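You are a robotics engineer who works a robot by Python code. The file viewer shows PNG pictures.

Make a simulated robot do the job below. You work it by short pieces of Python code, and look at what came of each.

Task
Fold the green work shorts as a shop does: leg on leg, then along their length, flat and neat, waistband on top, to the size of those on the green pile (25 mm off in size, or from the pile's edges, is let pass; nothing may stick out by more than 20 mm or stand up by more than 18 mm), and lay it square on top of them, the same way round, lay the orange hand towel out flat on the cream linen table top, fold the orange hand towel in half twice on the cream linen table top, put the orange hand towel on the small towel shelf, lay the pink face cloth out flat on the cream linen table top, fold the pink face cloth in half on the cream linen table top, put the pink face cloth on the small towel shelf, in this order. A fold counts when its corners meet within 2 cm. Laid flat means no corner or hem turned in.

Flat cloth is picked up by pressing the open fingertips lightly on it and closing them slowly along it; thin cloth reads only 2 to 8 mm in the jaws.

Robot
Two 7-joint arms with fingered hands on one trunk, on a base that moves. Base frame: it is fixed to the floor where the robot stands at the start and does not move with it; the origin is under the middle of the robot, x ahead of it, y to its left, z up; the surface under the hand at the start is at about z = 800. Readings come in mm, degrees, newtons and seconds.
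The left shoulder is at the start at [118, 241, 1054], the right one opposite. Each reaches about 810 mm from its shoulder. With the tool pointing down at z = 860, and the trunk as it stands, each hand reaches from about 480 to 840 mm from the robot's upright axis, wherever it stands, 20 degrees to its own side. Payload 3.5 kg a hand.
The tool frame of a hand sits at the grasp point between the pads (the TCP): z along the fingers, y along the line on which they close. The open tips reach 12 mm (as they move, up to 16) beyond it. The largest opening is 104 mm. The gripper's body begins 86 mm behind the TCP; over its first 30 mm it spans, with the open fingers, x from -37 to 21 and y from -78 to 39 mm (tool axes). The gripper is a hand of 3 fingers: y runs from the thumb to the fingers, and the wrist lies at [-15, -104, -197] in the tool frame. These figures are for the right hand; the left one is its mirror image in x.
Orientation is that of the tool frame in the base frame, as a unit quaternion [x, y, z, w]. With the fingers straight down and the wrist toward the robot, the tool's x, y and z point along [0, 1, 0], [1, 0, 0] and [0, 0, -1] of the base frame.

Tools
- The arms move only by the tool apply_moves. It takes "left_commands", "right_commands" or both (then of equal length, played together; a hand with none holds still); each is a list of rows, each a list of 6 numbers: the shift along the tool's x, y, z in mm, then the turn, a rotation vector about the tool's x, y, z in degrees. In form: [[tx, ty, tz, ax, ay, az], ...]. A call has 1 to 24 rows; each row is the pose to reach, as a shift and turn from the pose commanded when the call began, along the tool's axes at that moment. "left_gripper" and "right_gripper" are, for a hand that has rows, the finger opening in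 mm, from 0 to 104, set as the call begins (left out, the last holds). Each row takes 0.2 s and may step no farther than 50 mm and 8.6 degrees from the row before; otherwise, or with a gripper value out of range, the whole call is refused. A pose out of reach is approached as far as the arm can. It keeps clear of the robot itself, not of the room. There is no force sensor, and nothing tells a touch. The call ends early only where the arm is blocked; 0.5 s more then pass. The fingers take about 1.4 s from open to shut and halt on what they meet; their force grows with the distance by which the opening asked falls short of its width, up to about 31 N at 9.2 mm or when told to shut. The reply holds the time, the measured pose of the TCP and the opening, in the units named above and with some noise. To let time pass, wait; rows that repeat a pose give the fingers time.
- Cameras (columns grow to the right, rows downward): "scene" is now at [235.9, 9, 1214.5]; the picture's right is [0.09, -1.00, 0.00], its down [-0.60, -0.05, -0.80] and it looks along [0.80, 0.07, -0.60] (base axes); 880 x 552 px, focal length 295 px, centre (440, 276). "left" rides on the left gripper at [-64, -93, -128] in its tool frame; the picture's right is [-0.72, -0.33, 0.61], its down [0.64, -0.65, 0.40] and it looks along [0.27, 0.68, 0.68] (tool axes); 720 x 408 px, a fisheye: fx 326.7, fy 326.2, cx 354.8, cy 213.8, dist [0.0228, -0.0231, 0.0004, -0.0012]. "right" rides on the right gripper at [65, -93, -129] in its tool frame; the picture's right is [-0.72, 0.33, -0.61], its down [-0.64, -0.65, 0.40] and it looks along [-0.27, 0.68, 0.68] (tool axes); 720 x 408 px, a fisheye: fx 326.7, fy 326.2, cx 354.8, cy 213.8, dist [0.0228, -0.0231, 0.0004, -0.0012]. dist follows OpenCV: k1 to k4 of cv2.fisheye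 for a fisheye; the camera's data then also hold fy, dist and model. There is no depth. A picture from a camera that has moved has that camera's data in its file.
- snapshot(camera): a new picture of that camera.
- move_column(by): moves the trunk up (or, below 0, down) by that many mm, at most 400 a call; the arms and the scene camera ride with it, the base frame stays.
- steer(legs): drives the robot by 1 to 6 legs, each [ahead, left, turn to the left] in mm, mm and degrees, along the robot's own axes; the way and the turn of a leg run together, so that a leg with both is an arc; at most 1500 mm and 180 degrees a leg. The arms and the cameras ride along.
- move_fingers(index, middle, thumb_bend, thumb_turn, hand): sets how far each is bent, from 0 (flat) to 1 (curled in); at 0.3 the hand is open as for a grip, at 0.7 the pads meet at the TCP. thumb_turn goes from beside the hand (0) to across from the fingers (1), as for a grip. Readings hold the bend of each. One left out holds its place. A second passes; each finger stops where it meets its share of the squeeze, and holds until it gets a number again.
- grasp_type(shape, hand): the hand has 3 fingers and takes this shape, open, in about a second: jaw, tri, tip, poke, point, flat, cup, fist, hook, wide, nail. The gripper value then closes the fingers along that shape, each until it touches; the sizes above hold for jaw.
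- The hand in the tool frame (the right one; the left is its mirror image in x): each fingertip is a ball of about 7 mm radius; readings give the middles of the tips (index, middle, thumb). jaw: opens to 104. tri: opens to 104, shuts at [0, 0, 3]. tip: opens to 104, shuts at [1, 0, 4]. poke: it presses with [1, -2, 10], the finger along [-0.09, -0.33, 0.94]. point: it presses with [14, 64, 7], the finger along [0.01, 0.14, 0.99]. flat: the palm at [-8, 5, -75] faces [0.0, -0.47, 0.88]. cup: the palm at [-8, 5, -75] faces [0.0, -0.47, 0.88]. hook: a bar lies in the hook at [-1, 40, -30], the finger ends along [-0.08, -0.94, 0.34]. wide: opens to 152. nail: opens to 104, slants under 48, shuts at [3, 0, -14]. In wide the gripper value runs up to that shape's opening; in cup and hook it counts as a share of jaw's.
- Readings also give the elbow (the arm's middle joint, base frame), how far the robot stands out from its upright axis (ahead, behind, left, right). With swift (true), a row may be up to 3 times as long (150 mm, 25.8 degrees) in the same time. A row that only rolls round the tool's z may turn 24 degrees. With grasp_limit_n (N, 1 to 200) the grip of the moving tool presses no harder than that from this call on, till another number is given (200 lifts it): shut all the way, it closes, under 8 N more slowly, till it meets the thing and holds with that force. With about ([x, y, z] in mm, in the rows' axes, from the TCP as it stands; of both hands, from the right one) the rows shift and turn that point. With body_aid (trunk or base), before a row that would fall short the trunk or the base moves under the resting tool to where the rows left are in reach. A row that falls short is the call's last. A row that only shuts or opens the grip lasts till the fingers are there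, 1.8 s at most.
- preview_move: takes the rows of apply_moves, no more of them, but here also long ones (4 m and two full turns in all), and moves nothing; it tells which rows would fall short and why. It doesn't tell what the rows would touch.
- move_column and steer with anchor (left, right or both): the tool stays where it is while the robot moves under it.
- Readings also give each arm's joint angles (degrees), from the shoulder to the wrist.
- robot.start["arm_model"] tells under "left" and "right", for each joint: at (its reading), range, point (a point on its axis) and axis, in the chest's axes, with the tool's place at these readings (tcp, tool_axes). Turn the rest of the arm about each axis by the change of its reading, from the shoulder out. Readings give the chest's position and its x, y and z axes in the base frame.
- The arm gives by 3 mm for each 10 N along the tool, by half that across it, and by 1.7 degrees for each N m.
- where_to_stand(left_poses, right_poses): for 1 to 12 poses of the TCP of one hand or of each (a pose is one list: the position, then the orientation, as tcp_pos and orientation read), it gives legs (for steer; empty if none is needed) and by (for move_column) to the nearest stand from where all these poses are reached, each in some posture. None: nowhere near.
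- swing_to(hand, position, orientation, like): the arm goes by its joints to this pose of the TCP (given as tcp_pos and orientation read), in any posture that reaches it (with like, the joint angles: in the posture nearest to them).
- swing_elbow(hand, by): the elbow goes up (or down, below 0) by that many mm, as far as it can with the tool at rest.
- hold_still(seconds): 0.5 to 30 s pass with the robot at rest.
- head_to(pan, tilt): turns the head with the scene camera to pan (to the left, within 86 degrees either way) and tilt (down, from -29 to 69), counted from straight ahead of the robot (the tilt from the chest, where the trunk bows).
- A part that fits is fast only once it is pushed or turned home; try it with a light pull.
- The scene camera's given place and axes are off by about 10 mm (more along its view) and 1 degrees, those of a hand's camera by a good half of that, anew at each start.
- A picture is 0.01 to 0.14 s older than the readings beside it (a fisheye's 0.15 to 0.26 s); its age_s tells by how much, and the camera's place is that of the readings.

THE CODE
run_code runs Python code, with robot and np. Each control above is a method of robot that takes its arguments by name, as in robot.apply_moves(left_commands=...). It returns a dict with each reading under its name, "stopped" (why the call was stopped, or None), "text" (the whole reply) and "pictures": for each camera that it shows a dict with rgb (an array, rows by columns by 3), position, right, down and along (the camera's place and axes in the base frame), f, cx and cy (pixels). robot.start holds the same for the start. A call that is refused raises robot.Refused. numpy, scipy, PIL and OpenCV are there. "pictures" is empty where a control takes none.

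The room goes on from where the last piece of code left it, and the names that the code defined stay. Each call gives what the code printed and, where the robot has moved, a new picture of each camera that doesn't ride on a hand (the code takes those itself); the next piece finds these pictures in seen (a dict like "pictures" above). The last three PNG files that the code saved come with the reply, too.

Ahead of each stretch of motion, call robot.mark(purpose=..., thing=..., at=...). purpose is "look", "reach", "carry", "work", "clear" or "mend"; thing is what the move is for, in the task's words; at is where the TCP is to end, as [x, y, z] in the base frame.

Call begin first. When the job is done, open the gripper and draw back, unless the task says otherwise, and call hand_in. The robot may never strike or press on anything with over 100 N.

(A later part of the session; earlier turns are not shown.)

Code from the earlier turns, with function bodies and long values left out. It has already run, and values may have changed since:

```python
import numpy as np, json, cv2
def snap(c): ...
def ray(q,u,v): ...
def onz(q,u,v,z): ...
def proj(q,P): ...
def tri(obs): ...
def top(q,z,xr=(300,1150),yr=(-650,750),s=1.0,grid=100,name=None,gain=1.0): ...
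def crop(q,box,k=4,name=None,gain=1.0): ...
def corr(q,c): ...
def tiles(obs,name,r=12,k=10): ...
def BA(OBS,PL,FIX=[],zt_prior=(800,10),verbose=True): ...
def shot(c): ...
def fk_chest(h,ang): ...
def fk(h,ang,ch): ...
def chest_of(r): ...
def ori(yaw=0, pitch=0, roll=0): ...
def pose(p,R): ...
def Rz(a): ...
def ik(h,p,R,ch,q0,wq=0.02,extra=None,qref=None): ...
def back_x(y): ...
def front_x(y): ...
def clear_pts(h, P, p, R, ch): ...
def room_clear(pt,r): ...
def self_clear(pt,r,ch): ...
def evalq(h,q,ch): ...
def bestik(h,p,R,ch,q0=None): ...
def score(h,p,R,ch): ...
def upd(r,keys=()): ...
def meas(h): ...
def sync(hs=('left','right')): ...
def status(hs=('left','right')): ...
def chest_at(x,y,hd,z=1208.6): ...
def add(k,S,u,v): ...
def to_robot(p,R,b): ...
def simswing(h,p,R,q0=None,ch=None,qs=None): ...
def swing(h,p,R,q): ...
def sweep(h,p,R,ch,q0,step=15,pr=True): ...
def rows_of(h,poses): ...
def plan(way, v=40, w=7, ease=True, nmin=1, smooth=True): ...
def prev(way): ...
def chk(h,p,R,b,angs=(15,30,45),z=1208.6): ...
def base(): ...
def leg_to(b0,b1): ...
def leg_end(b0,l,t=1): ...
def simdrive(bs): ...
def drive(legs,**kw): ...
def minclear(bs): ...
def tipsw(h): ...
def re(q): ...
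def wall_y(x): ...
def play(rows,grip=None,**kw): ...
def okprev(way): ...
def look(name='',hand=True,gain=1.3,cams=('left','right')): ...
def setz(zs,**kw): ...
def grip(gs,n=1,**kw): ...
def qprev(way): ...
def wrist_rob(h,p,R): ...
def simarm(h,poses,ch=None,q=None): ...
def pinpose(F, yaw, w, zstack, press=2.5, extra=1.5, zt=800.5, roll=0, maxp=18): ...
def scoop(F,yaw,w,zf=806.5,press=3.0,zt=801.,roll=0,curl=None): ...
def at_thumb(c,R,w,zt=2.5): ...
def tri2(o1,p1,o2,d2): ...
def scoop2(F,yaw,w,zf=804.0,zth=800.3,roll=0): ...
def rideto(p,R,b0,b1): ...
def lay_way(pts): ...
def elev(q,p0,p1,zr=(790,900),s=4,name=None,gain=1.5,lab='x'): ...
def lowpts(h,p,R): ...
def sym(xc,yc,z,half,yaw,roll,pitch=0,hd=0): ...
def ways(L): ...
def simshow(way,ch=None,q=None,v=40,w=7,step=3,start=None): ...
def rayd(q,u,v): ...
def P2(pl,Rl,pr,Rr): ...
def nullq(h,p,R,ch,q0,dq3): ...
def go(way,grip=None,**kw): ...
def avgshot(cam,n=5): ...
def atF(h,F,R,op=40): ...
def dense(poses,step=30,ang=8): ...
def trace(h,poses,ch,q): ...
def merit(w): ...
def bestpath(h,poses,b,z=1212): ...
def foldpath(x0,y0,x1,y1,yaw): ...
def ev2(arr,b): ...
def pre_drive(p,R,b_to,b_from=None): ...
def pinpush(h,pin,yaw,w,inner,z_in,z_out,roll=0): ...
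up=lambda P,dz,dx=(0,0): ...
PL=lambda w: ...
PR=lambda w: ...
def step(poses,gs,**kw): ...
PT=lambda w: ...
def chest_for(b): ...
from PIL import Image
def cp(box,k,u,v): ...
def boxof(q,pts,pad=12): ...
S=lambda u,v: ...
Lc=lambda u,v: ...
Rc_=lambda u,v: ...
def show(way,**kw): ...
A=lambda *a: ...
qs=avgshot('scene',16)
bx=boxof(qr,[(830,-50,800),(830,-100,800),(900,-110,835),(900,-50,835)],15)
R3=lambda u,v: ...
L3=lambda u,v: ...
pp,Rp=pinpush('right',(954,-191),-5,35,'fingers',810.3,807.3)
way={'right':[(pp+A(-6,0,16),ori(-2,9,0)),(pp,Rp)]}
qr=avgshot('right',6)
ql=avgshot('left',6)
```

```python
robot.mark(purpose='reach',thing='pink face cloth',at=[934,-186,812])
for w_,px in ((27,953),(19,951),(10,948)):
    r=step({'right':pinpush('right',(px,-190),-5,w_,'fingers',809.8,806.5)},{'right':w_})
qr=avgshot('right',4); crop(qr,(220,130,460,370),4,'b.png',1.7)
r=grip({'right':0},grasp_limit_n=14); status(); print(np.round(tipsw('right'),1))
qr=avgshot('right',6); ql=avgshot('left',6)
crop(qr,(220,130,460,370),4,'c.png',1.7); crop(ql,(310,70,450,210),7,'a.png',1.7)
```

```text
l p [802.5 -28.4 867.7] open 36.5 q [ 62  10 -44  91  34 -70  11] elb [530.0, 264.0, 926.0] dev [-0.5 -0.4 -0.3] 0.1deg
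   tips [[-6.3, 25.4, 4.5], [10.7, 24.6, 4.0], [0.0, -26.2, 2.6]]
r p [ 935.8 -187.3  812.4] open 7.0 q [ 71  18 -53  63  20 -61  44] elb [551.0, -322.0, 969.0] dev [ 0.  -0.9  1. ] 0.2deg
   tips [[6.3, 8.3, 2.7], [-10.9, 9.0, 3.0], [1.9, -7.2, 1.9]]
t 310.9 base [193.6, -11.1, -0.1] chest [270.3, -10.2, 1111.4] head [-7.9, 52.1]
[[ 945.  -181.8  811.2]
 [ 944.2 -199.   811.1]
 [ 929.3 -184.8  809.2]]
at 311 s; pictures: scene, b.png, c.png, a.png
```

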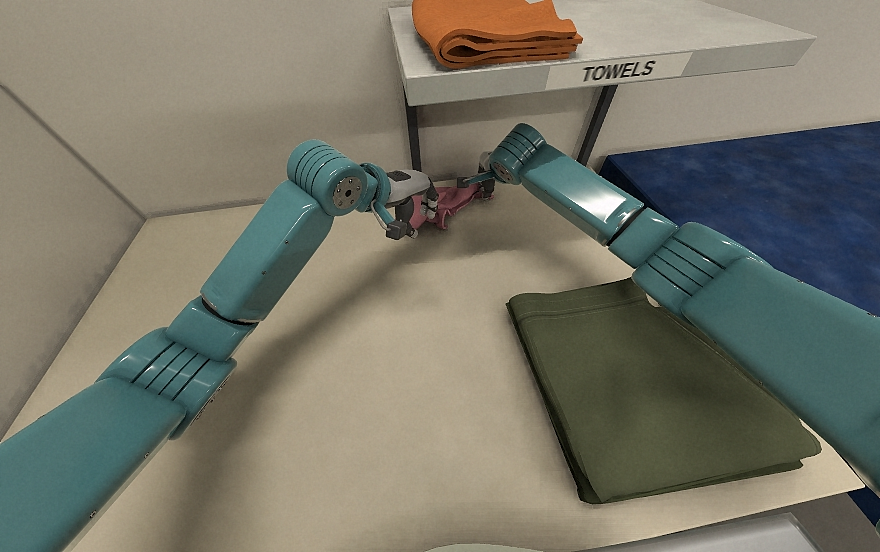

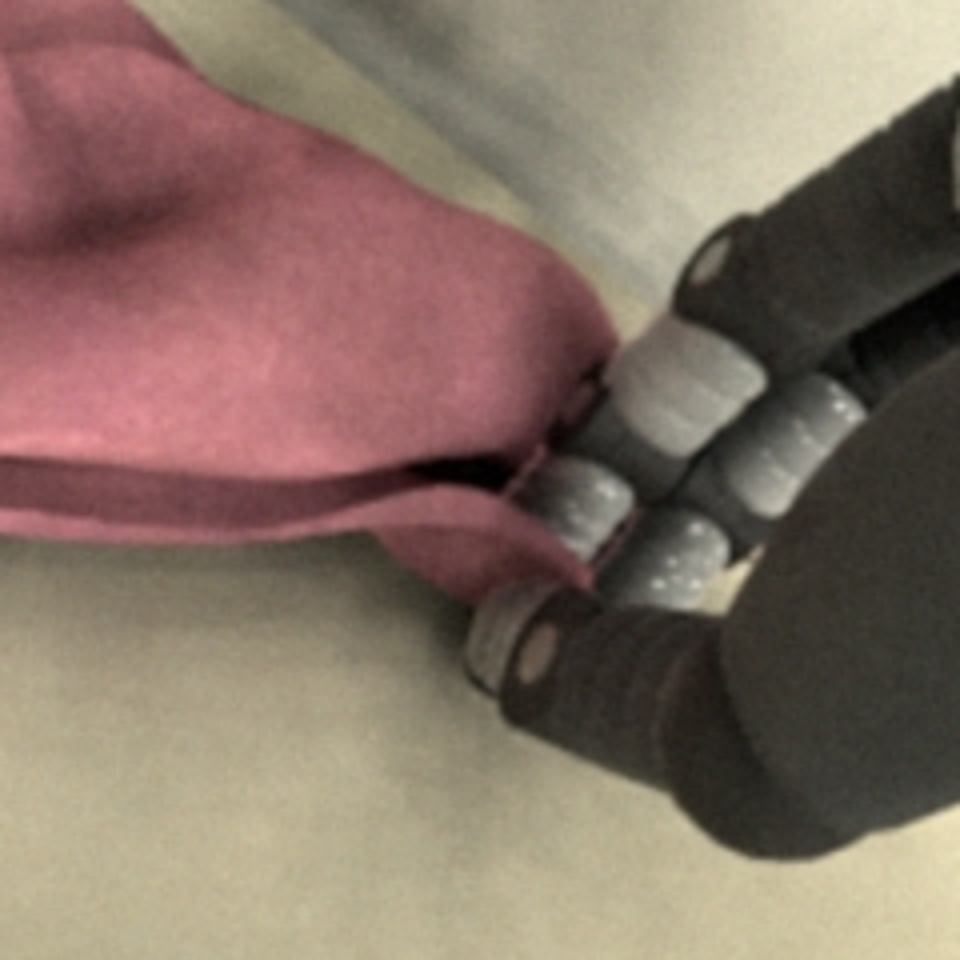

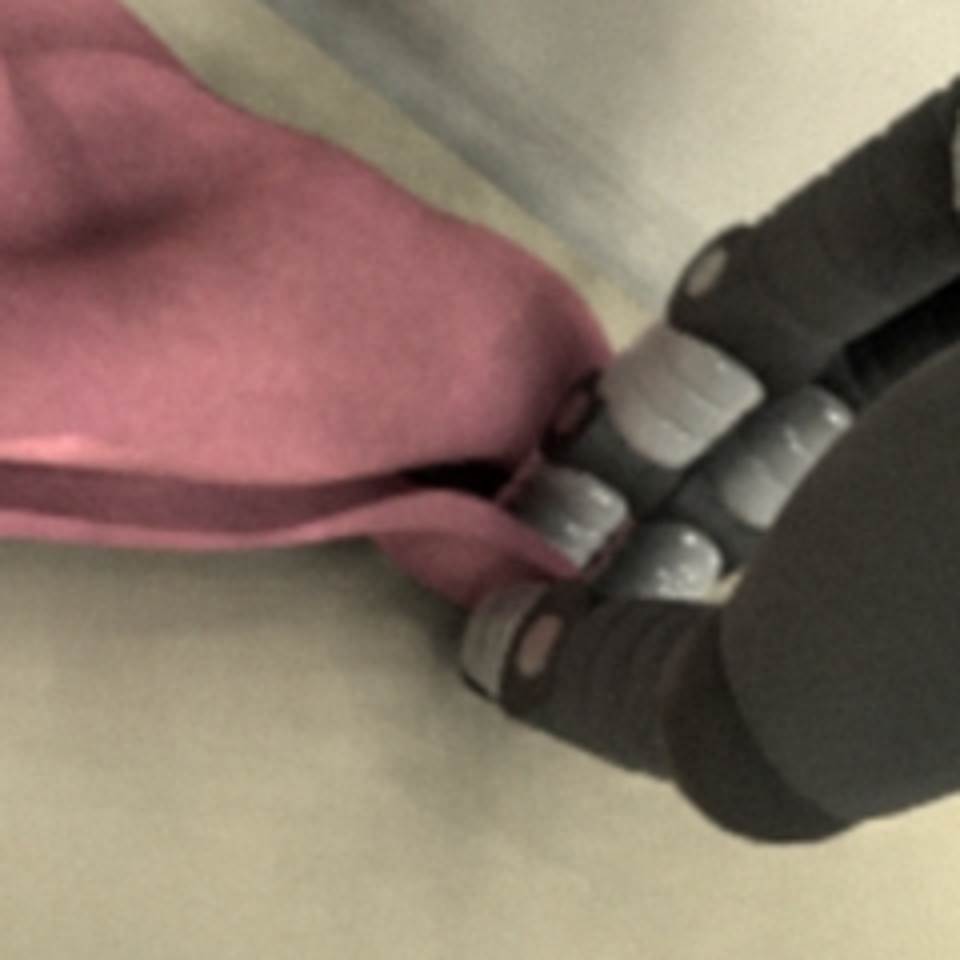

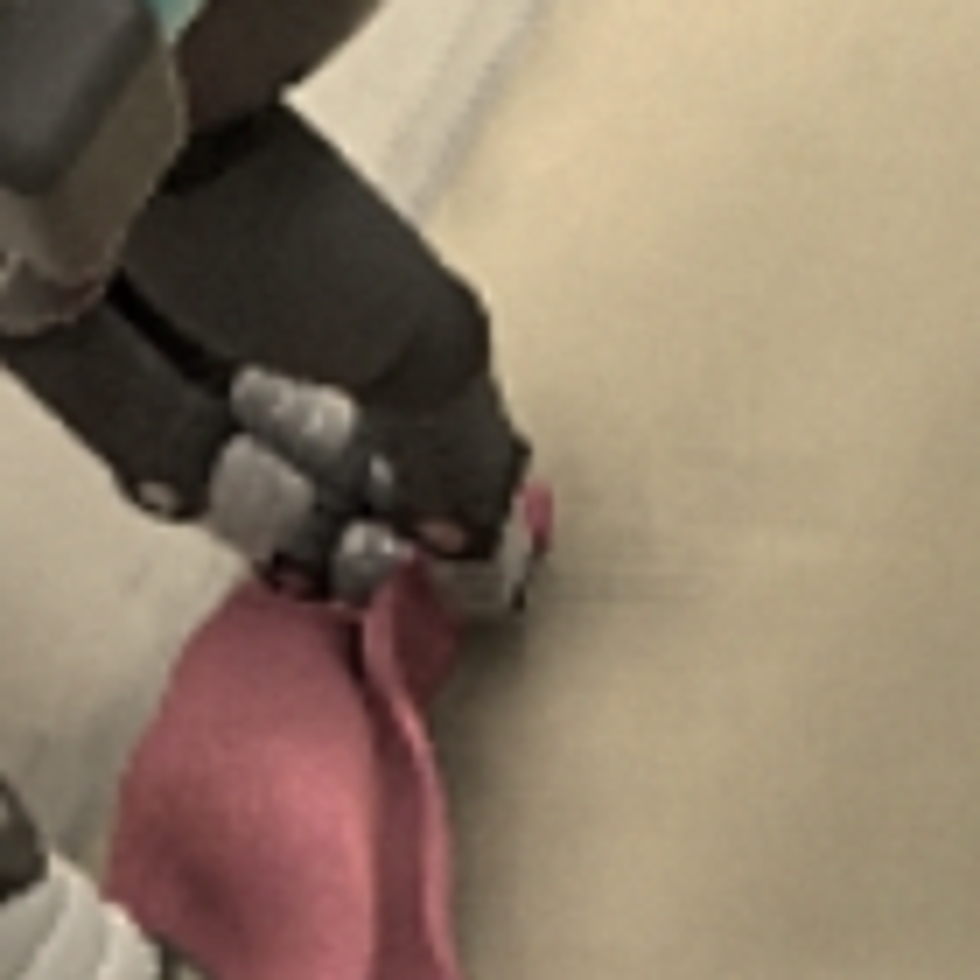

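```python
way={'right':[(A(928,-186,828),ori(-5,15,0)),(A(885,-178,858),ori(-3,22,0)),(A(800,-150,895),ori(2,27,0))],
     'left':[(A(795,0,878),ori(-35,12,-3)),(A(765,70,895),ori(-25,10,-15)),(A(725,150,910),ori(-10,6,-35))]}
rows,res=show(way,v=25)
robot.mark(purpose='carry',thing='pink face cloth',at=[800,-150,895])
r=go(way,v=25,w=6); status()
V=look()
```

```text
right {'back': 84, 'table': 60, 'shelf': 51, 'lim': 25} [ 57  34 -53 118   4 -78  59] [ 487 -402  934]
left {'table': 32, 'shelf': 82, 'lim': 24} [ 37  32 -10 119  55 -79  38] [423 386 884]
l p [724.6 149.9 908.9] open 36.5 q [ 37  35 -12 119  57 -76  39] elb [421.0, 397.0, 892.0] dev [-0.4 -0.1 -1.1] 0.3deg
   tips [[-6.3, 25.4, 4.5], [10.7, 24.6, 4.0], [0.0, -26.2, 2.6]]
r p [ 800.  -150.8  894.3] open 2.8 q [ 57  34 -52 118   4 -78  58] elb [486.0, -402.0, 933.0] dev [ 0.  -0.8 -0.7] 0.1deg
   tips [[5.6, 8.8, 4.1], [-11.5, 3.4, 2.1], [1.1, -5.2, 1.9]]
t 313.9 base [193.6, -11.1, -0.1] chest [270.4, -10.2, 1112.2] head [-7.9, 52.1]
at 314 s; pictures: scene, hands.png
```

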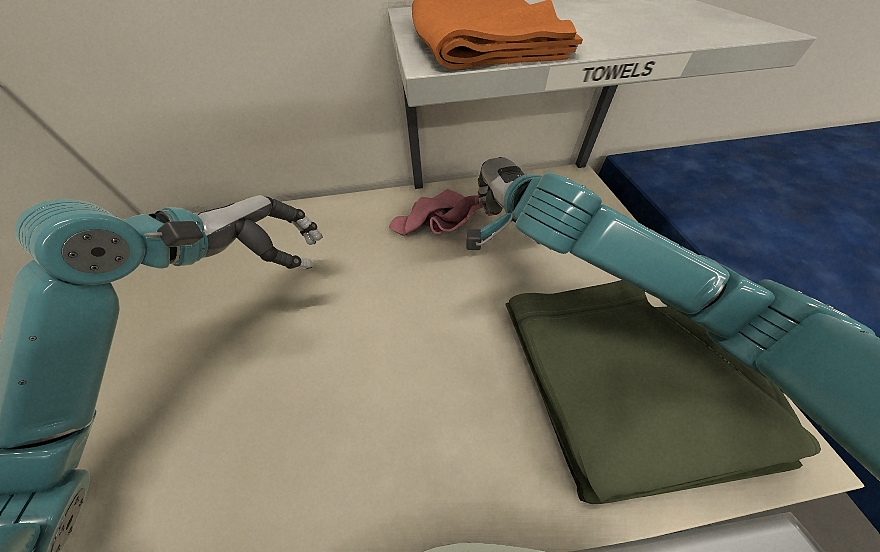

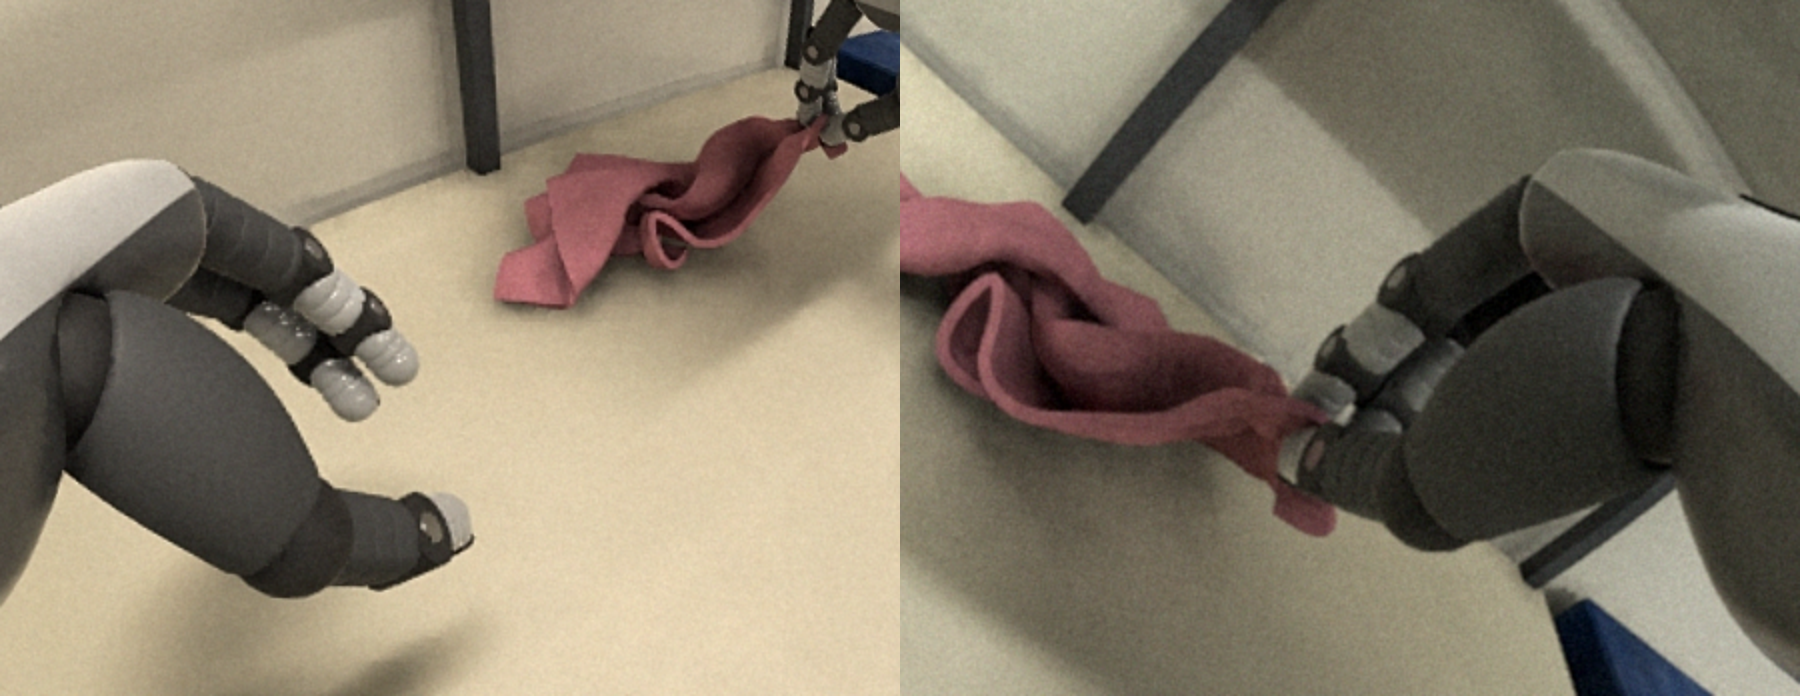

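```python
for yawf,pf,rf,pe in [(20,30,0,(690,25,1130)),(25,25,10,(690,25,1130)),(15,35,0,(695,30,1125))]:
    way={'right':[(A(735,-95,935),ori(8,28,0)),(A(700,-30,1010),ori(yawf*0.7,pf,rf/2)),(A(*pe),ori(yawf,pf,rf))],
     'left':[(A(715,170,908),ori(-5,4,-42)),(A(705,190,906),ori(0,2,-52)),(A(695,205,905),ori(5,0,-62))]}
    rows,res=show(way,v=28)
print(qprev(way))
```

```text
right {'table': 77, 'shelf': 44, 'self': 104, 'lim': 2} [  87    1  -46  122   21 -112   49] [ 587 -235 1047]
left {'table': 5, 'lim': 23} [ 14  32  10 119  75 -64  38] [327 396 857]
right {'table': 77, 'shelf': 35, 'self': 117, 'lim': 8} [  85    4  -39  120   34 -107   52] [ 586 -255 1041]
left {'table': 5, 'lim': 23} [ 14  32  10 119  75 -64  38] [327 396 857]
right {'table': 77, 'shelf': 50, 'self': 87, 'lim': 1} [  85   -1  -50  123   10 -113   50] [ 583 -224 1033]
left {'table': 5, 'lim': 23} [ 14  32  10 119  75 -64  38] [327 396 857]
(True, 'every row is in reach')
at 314 s; pictures: scene
```

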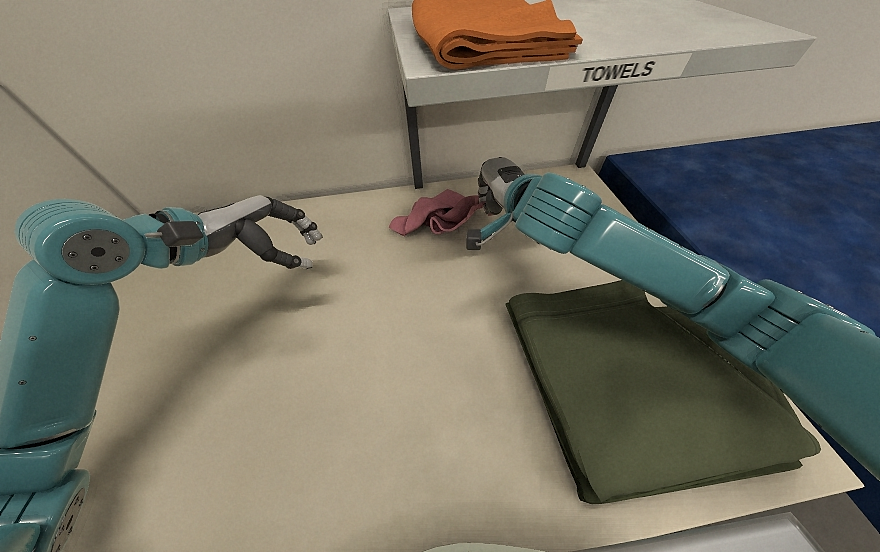

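```python
way={'right':[(A(740,-95,925),ori(10,27,0)),(A(705,-35,965),ori(18,25,0)),(A(695,10,1015),ori(24,22,0))],
     'left':[(A(722,165,900),ori(-8,5,-36)),(A(720,178,893),ori(-6,4,-37)),(A(718,190,886),ori(-4,4,-38))]}
rows,res=show(way,v=28)
# check the column rise
ch2=chest_at(*base(),z=1222)
for h in way:
    p,R=way[h][-1]; q=res[h][1]
    for dz in (0,55,110):
        chz=chest_at(*base(),z=1112+dz); q=ik(h,p+A(0,0,dz),R,chz,q)[0]; print(h,dz,np.round(q).astype(int),{k:int(v) for k,v in evalq(h,q,chz).items() if v<100})
```

```text
right {'table': 78, 'shelf': 35, 'lim': 11} [  74   12  -52  126   23 -102   50] [ 563 -289  982]
left {'table': 33, 'lim': 24} [ 28  38  -5 119  59 -72  38] [383 413 885]
right 0 [  75   11  -53  126   23 -102   50] {'shelf': 35, 'lim': 12}
right 55 [ 72  12 -53 123  24 -98  49] {'shelf': 36, 'lim': 16}
right 110 [ 70  13 -53 119  25 -94  48] {'shelf': 63, 'lim': 20}
left 0 [ 28  38  -5 120  59 -72  39] {'table': 32, 'lim': 23}
left 55 [ 28  37  -7 116  59 -71  37] {'table': 91, 'lim': 28}
left 110 [ 29  36  -9 111  59 -71  35] {'lim': 33}
at 314 s; pictures: none, as the robot has not moved
```

```python
robot.mark(purpose='carry',thing='pink face cloth',at=[695,10,1125])
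r=go(way,v=26,w=6); status()
r=upd(robot.move_column(by=110)); sync(); print(r['stopped']); status()
V=look()
```

```text
l p [717.3 189.8 885.2] open 36.5 q [ 28  38  -6 119  59 -72  38] elb [383.0, 414.0, 886.0] dev [-0.7 -0.2 -0.8] 0.3deg
   tips [[-6.3, 25.4, 4.5], [10.7, 24.6, 4.0], [0.0, -26.2, 2.6]]
r p [ 694.8    9.9 1015.1] open 2.5 q [  76   13  -54  126   25 -100   52] elb [565.0, -296.0, 990.0] dev [-0.2 -0.1  0.1] 0.3deg
   tips [[7.1, 8.5, 3.7], [-10.9, 2.7, 0.4], [1.3, -4.3, 1.9]]
t 316.6 base [193.6, -11.1, -0.1] chest [270.3, -10.2, 1112.1] head [-7.9, 52.1]
None
l p [718.5 189.7 994. ] open 36.5 q [ 31  41 -15 111  61 -66  39] elb [374.0, 424.0, 1020.0] dev [0. 0. 0.] 0.0deg
   tips [[-6.3, 25.4, 4.5], [10.7, 24.6, 4.0], [0.0, -26.2, 2.6]]
r p [ 696.3    9.7 1122.9] open 2.5 q [ 61   5 -43 119  17 -99  36] elb [513.0, -259.0, 1060.0] dev [0. 0. 0.] 0.0deg
   tips [[7.1, 8.5, 3.7], [-10.9, 2.7, 0.4], [1.3, -4.3, 1.9]]
t 318.6 base [193.7, -11.1, -0.1] chest [235.2, -10.1, 1221.3] head [-7.9, 52.1]
at 319 s; pictures: scene, hands.png
```

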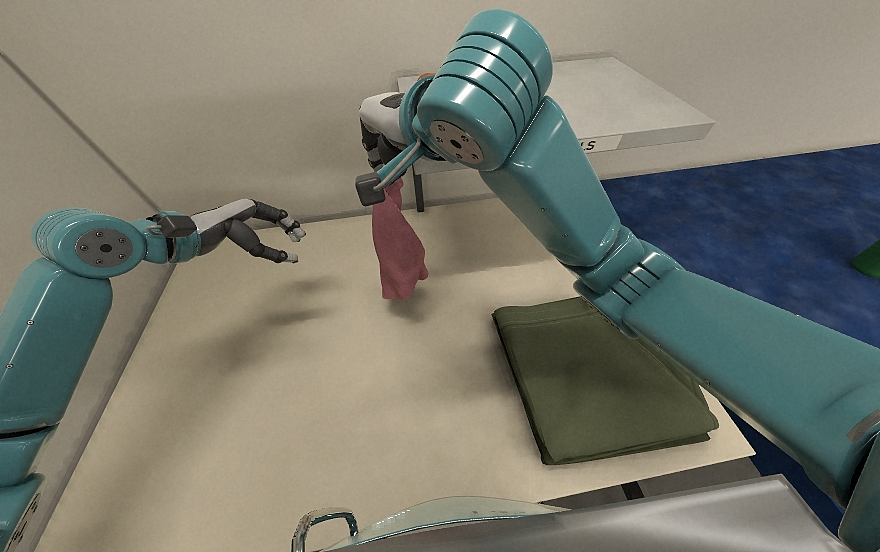

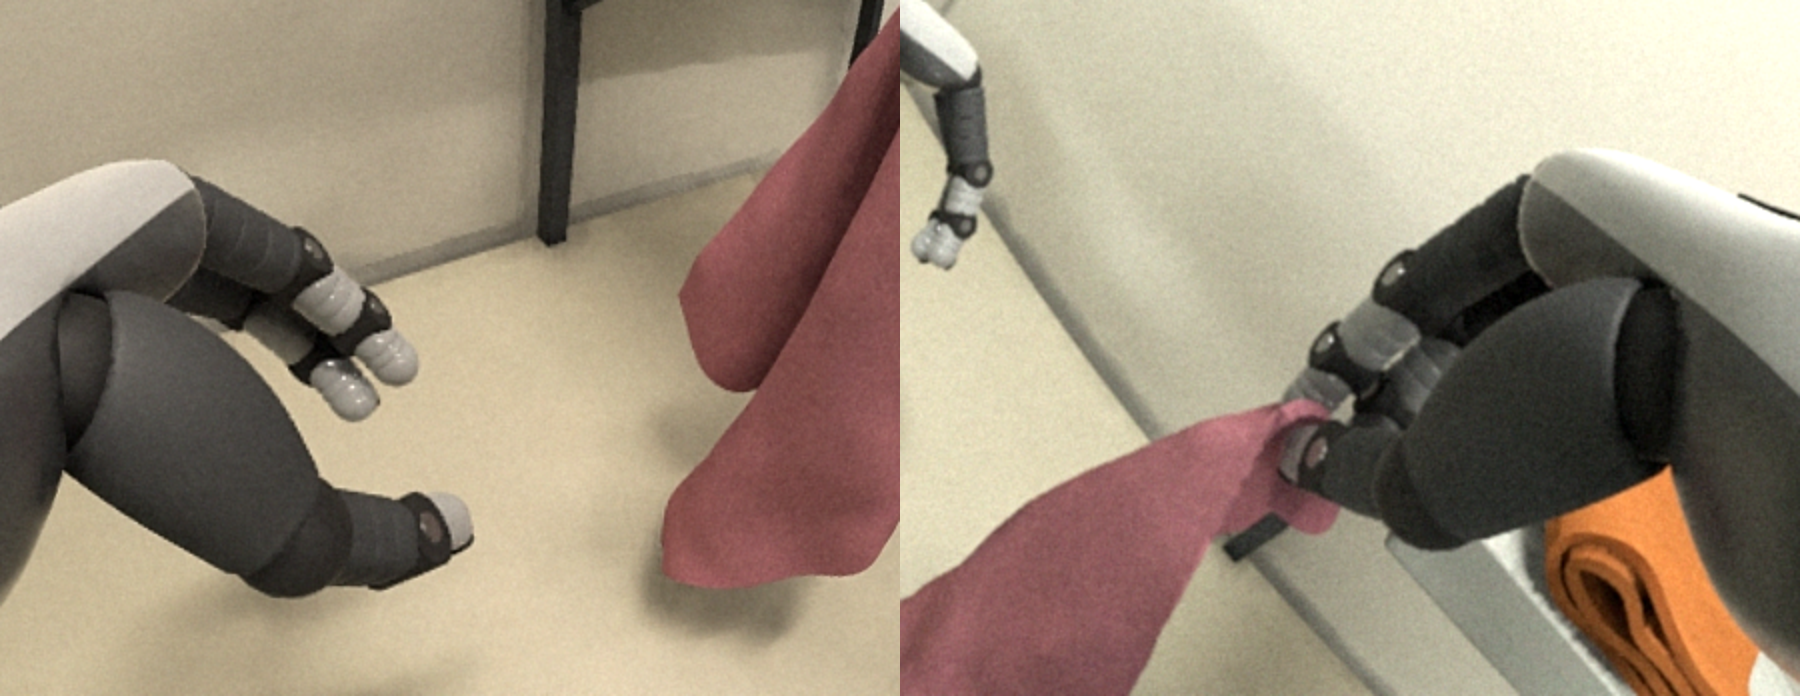

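```python
ql=avgshot('left',10); qr=avgshot('right',10); qs=avgshot('scene',12)
crop(ql,(430,0,720,408),3,'a.png',1.7)
crop(qr,(40,150,420,408),3,'c.png',1.6)
crop(qs,(345,160,445,310),8,'b.png',1.8)
```

```text
at 324 s; pictures: a.png, c.png, b.png
```

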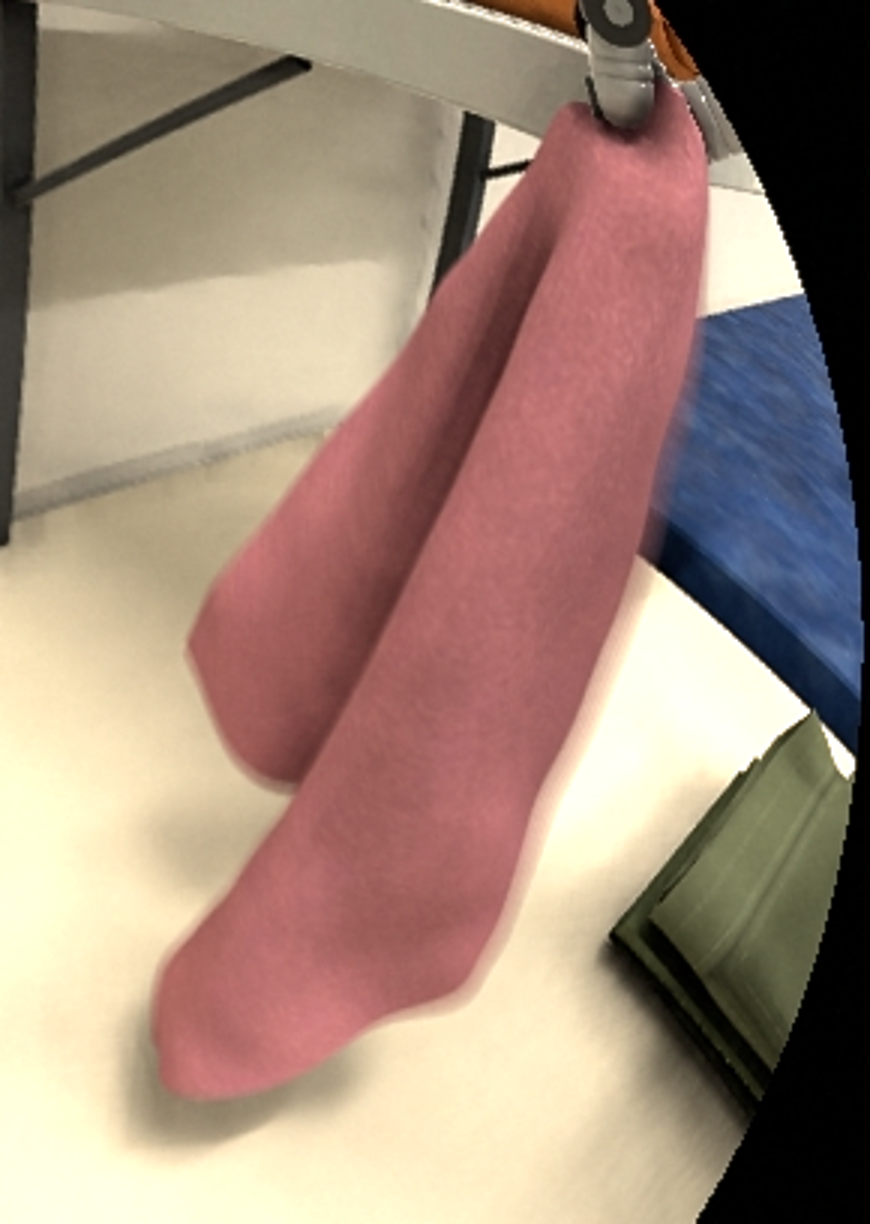

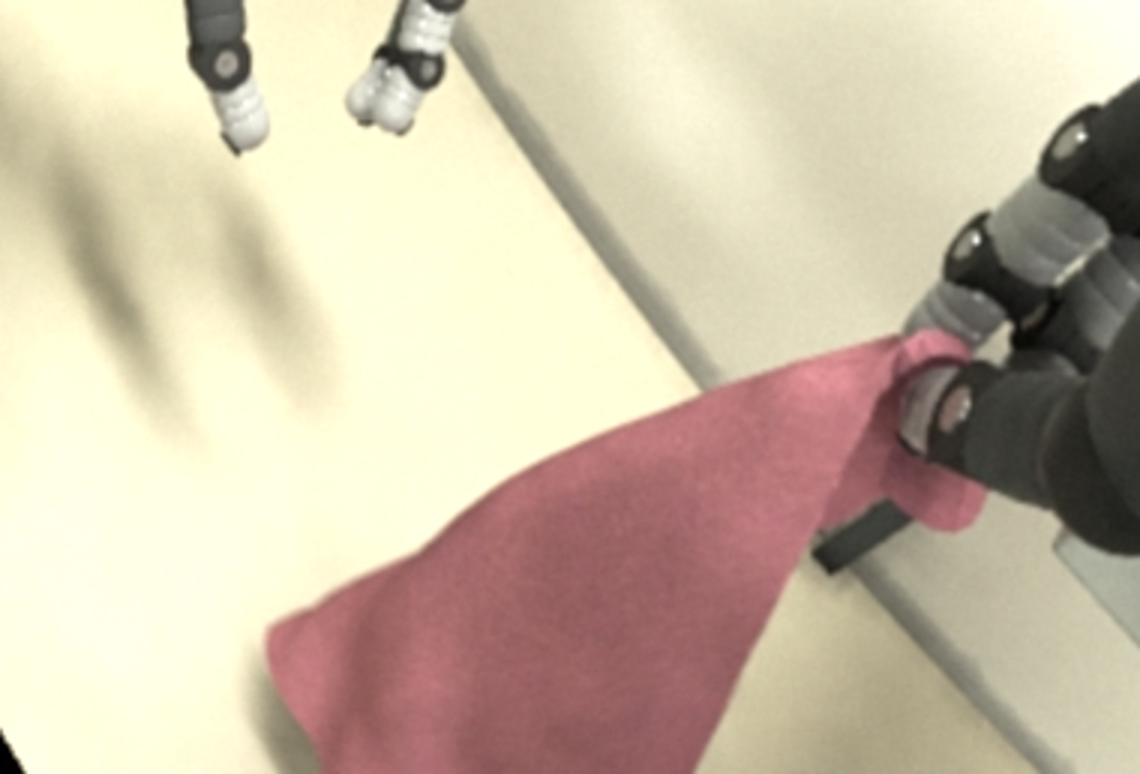

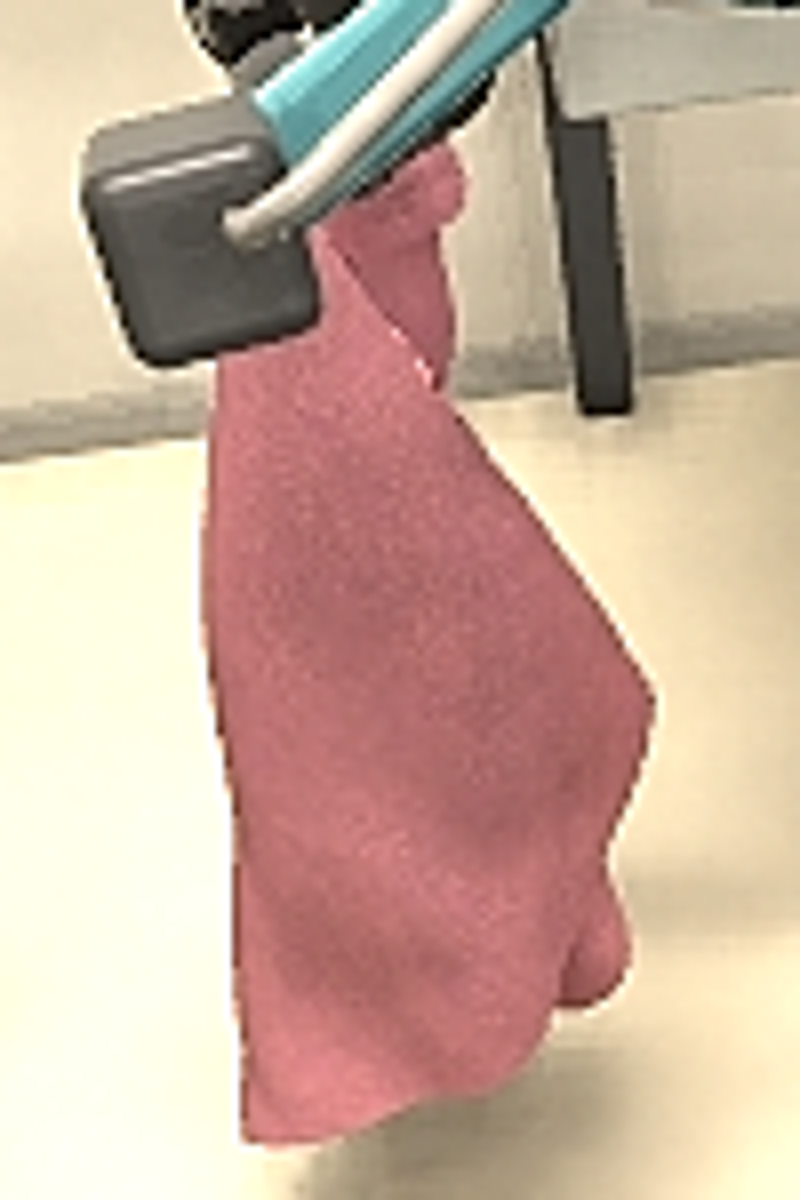

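```python
ql=avgshot('left',6); qr=avgshot('right',6); qs=avgshot('scene',8)
crop(ql,(430,0,720,408),3,'a.png',1.7)
crop(qr,(40,150,420,408),3,'c.png',1.6)
crop(qs,(345,160,445,310),8,'b.png',1.8)
status()
```

```text
l p [718.5 189.7 994. ] open 36.5 q [ 31  41 -15 111  61 -66  39] elb [374.0, 424.0, 1020.0] dev [0. 0. 0.] 0.0deg
   tips [[-6.3, 25.4, 4.5], [10.7, 24.6, 4.0], [0.0, -26.2, 2.6]]
r p [ 696.3    9.7 1122.9] open 2.5 q [ 61   5 -43 119  17 -99  36] elb [513.0, -259.0, 1060.0] dev [0. 0. 0.] 0.0deg
   tips [[7.1, 8.5, 3.7], [-10.9, 2.7, 0.4], [1.3, -4.3, 1.9]]
t 318.6 base [193.7, -11.1, -0.1] chest [235.2, -10.1, 1221.3] head [-7.9, 52.1]
at 324 s; pictures: a.png, c.png, b.png
```

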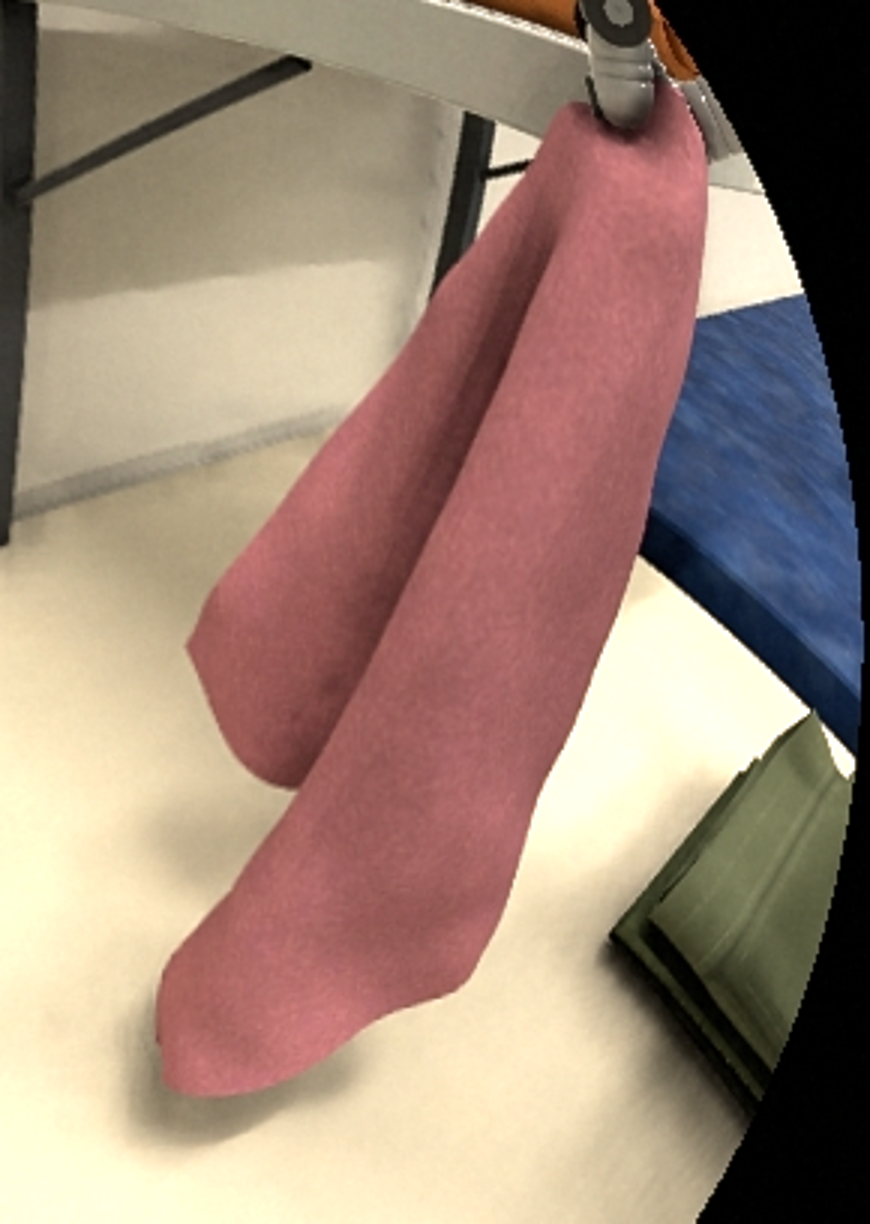

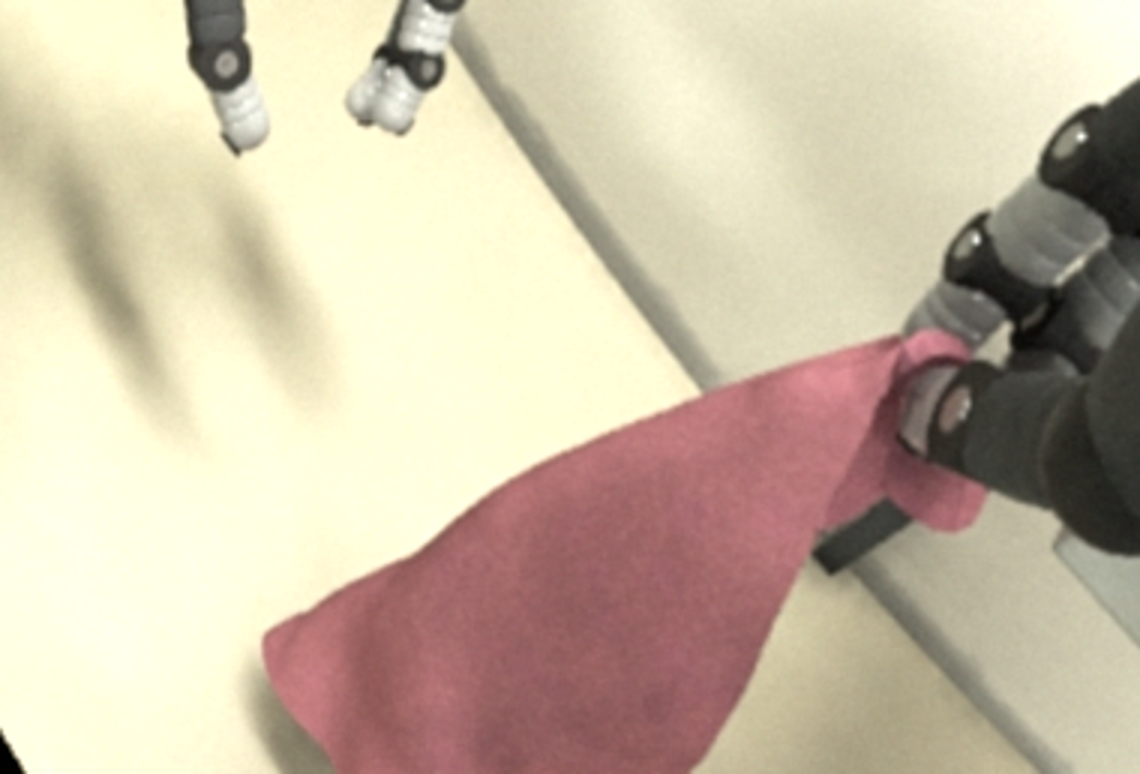

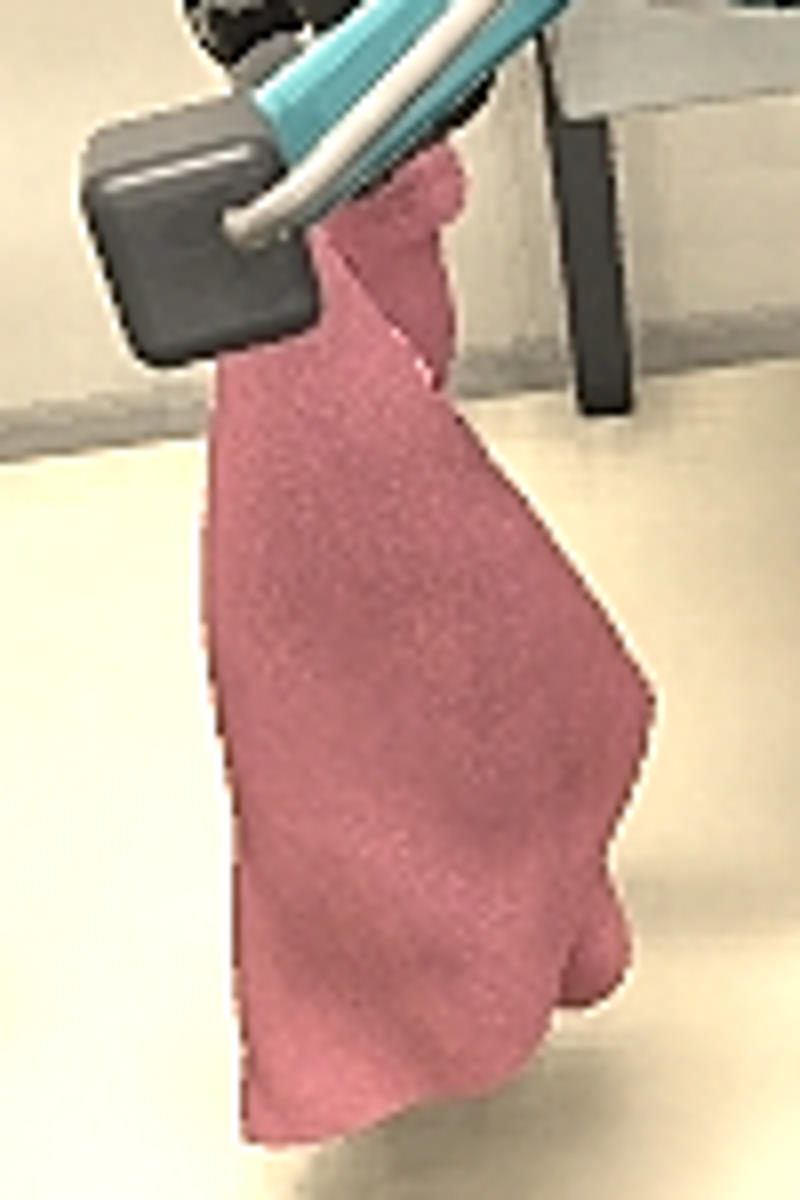

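```python
def pinkmask(q):
    im=q['rgb'].astype(float); R_,G_,B_=im[...,0],im[...,1],im[...,2]
    return (R_>1.35*G_)&(B_>0.85*G_)&(R_>30)
Sx=lambda u,v:(qs,*cp((345,160),8,u,v)); Lx=lambda u,v:(ql,*cp((430,0),3,u,v)); Rx=lambda u,v:(qr,*cp((40,150),3,u,v))
for nm,o in [('bottom',[Sx(245,1140),Lx(175,1080),Rx(265,640)]),('C bend',[Sx(540,1050),Lx(465,985)]),('C bend2',[Sx(470,1095),Lx(465,985)]),('lobe',[Sx(630,950),Lx(465,985)]),('Abend',[Sx(655,700),Lx(545,785)])]:
    p,e=tri(o); print(nm,np.round(p),np.round(e,1))
xs=np.arange(560,860,3.); ys=np.arange(-130,130,3.); zs=np.arange(802,1130,4.)
G=np.stack(np.meshgrid(xs,ys,zs,indexing='ij'),-1)
ok=np.ones(G.shape[:3],bool)
for q,strict in ((qs,1),(ql,1),(qr,0)):
    m=pinkmask(q); u,v=proj(q,G); ui=np.round(u).astype(int); vi=np.round(v).astype(int)
    ins=(ui>=0)&(ui<m.shape[1])&(vi>=0)&(vi<m.shape[0]-2)
    val=np.zeros_like(ok); val[ins]=m[vi[ins],ui[ins]]
    ok&=val|(~ins if not strict else False)
tiles=[]
for z in (810,830,850,870,890,910,930,950,980,1010,1040,1070):
    k=int((z-802)/4); t=(ok[::-1,::-1,k]*200).astype(np.uint8); t=cv2.resize(t,None,fx=3,fy=3,interpolation=cv2.INTER_NEAREST); t=cv2.cvtColor(t,cv2.COLOR_GRAY2RGB)
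    for x in (600,700,800): cv2.line(t,(0,858-x),(260,858-x),(0,120,120),1)
    for y in (-100,0,100): cv2.line(t,(129-y,0),(129-y,300),(0,120,120),1)
    cv2.putText(t,str(z),(3,15),0,0.5,(255,255,0),1); cv2.rectangle(t,(0,0),(t.shape[1]-1,t.shape[0]-1),(255,0,0),1); tiles.append(t)
Image.fromarray(np.vstack([np.hstack(tiles[i:i+4]) for i in (0,4,8)])).save('a.png')
print(ql['position'],qs['position'],qr['position'])
```

```text
bottom [680.  81. 847.] [1.2 4.  4.4]
C bend [654.   6. 899.] [5.8 5.8]
C bend2 [647.  19. 906.] [1.7 1.7]
lobe [666. -11. 897.] [20.4 20.4]
Abend [686. -26. 958.] [19.2 19.2]
[ 616.62841816  215.02493527 1129.70245888] [ 340.66314085  -20.15759441 1350.55273065] [ 548.88856607   17.97631727 1205.36429525]
at 324 s; pictures: a.png
```

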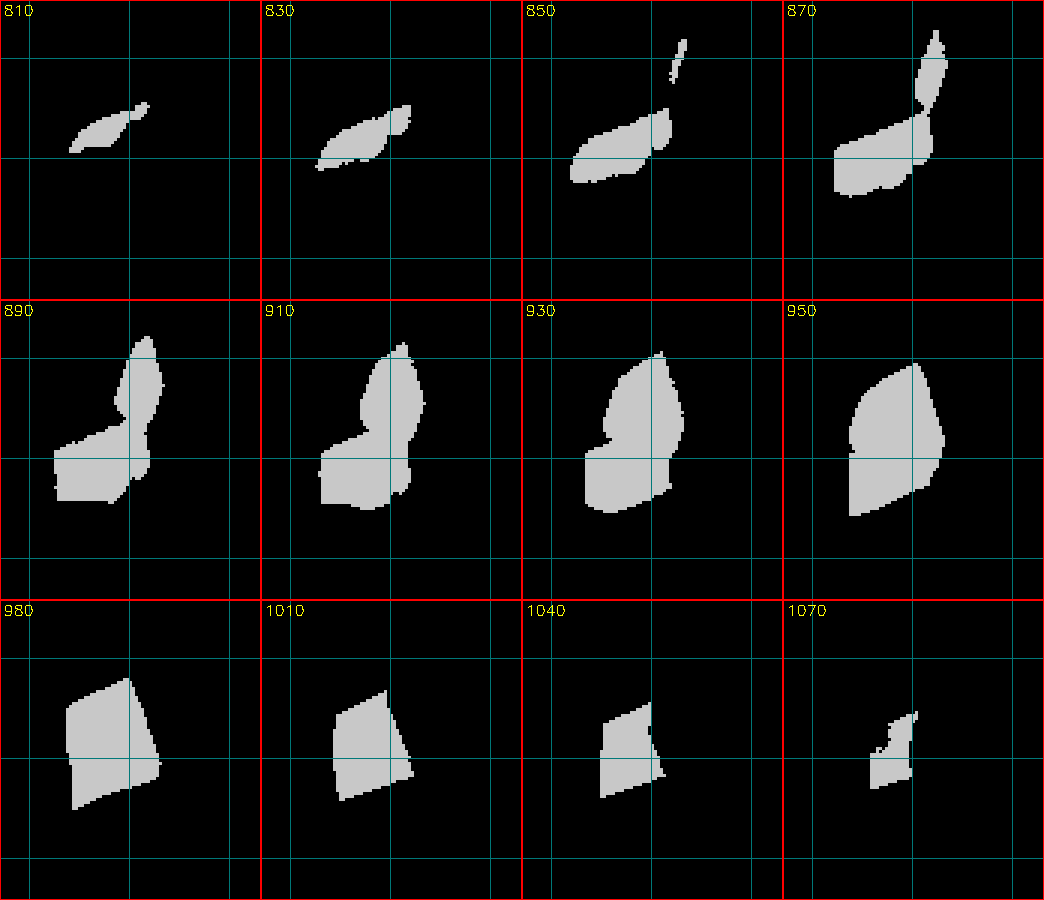

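```python
for yf,pf in ((95,20),(105,20),(115,18)):
    way={'right':[(A(670,5,1128),ori(45,21,0)),(A(650,0,1135),ori(70,20,0)),(A(640,0,1140),ori(yf,pf,0))]}
    rows,res=show(way,v=25,w=6)
print(qprev(way))
```

```text
right {'shelf': 62, 'lim': 16} [ 66  11 -28  97  87 -93 -28] [ 525 -293 1088]
right {'shelf': 62, 'lim': 16} [ 69   8 -28  88  93 -98 -38] [ 533 -281 1101]
right {'shelf': 62, 'lim': 11} [  73    5  -30   79   97 -104  -47] [ 542 -265 1121]
(True, 'every row is in reach')
at 324 s; pictures: scene
```

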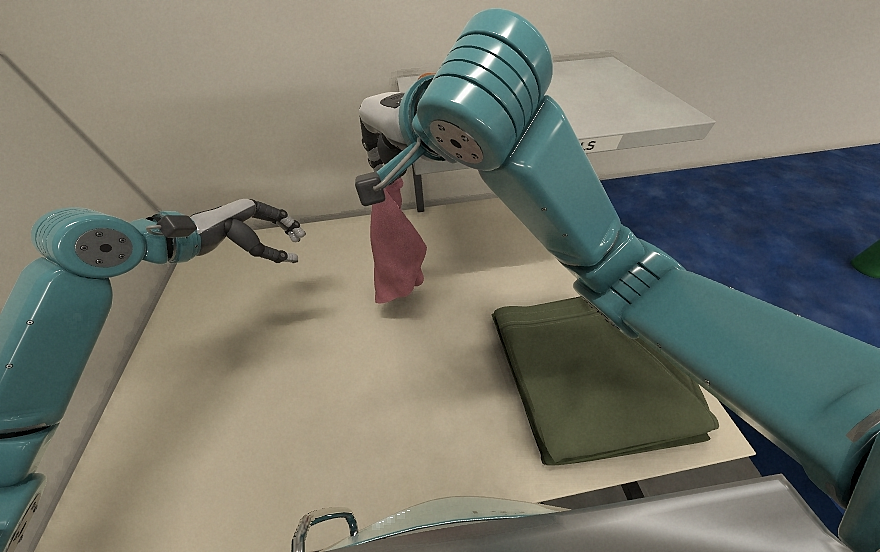

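```python
way={'right':[(A(670,5,1128),ori(48,21,0)),(A(652,0,1135),ori(74,21,0)),(A(645,0,1140),ori(100,21,0))]}
robot.mark(purpose='work',thing='pink face cloth',at=[645,0,1140])
r=go(way,v=25,w=6); status()
import time; time.sleep(2.5)
ql=avgshot('left',3); qr=avgshot('right',3); qs=avgshot('scene',4)
crop(ql,(400,0,720,408),3,'a.png',1.7)
crop(qr,(40,150,420,408),3,'c.png',1.6)
crop(qs,(310,170,470,350),6,'b.png',1.8)
```

```text
l p [718.  189.9 995.2] open 36.5 q [ 31  41 -15 111  61 -66  39] elb [374.0, 425.0, 1020.0] dev [-0.5  0.2  1.2] 0.1deg
   tips [[-6.3, 25.4, 4.5], [10.7, 24.6, 4.0], [0.0, -26.2, 2.6]]
r p [6.4400e+02 3.0000e-01 1.1413e+03] open 2.5 q [ 70  14 -34  91  95 -89 -34] elb [531.0, -307.0, 1108.0] dev [-1.   0.3  1.3] 0.4deg
   tips [[7.1, 8.5, 3.7], [-10.8, 1.7, 1.8], [-1.1, -4.0, 0.8]]
t 327.3 base [193.6, -11.1, -0.1] chest [234.5, -10.1, 1221.7] head [-7.9, 52.1]
at 331 s; pictures: scene, a.png, c.png, b.png
```

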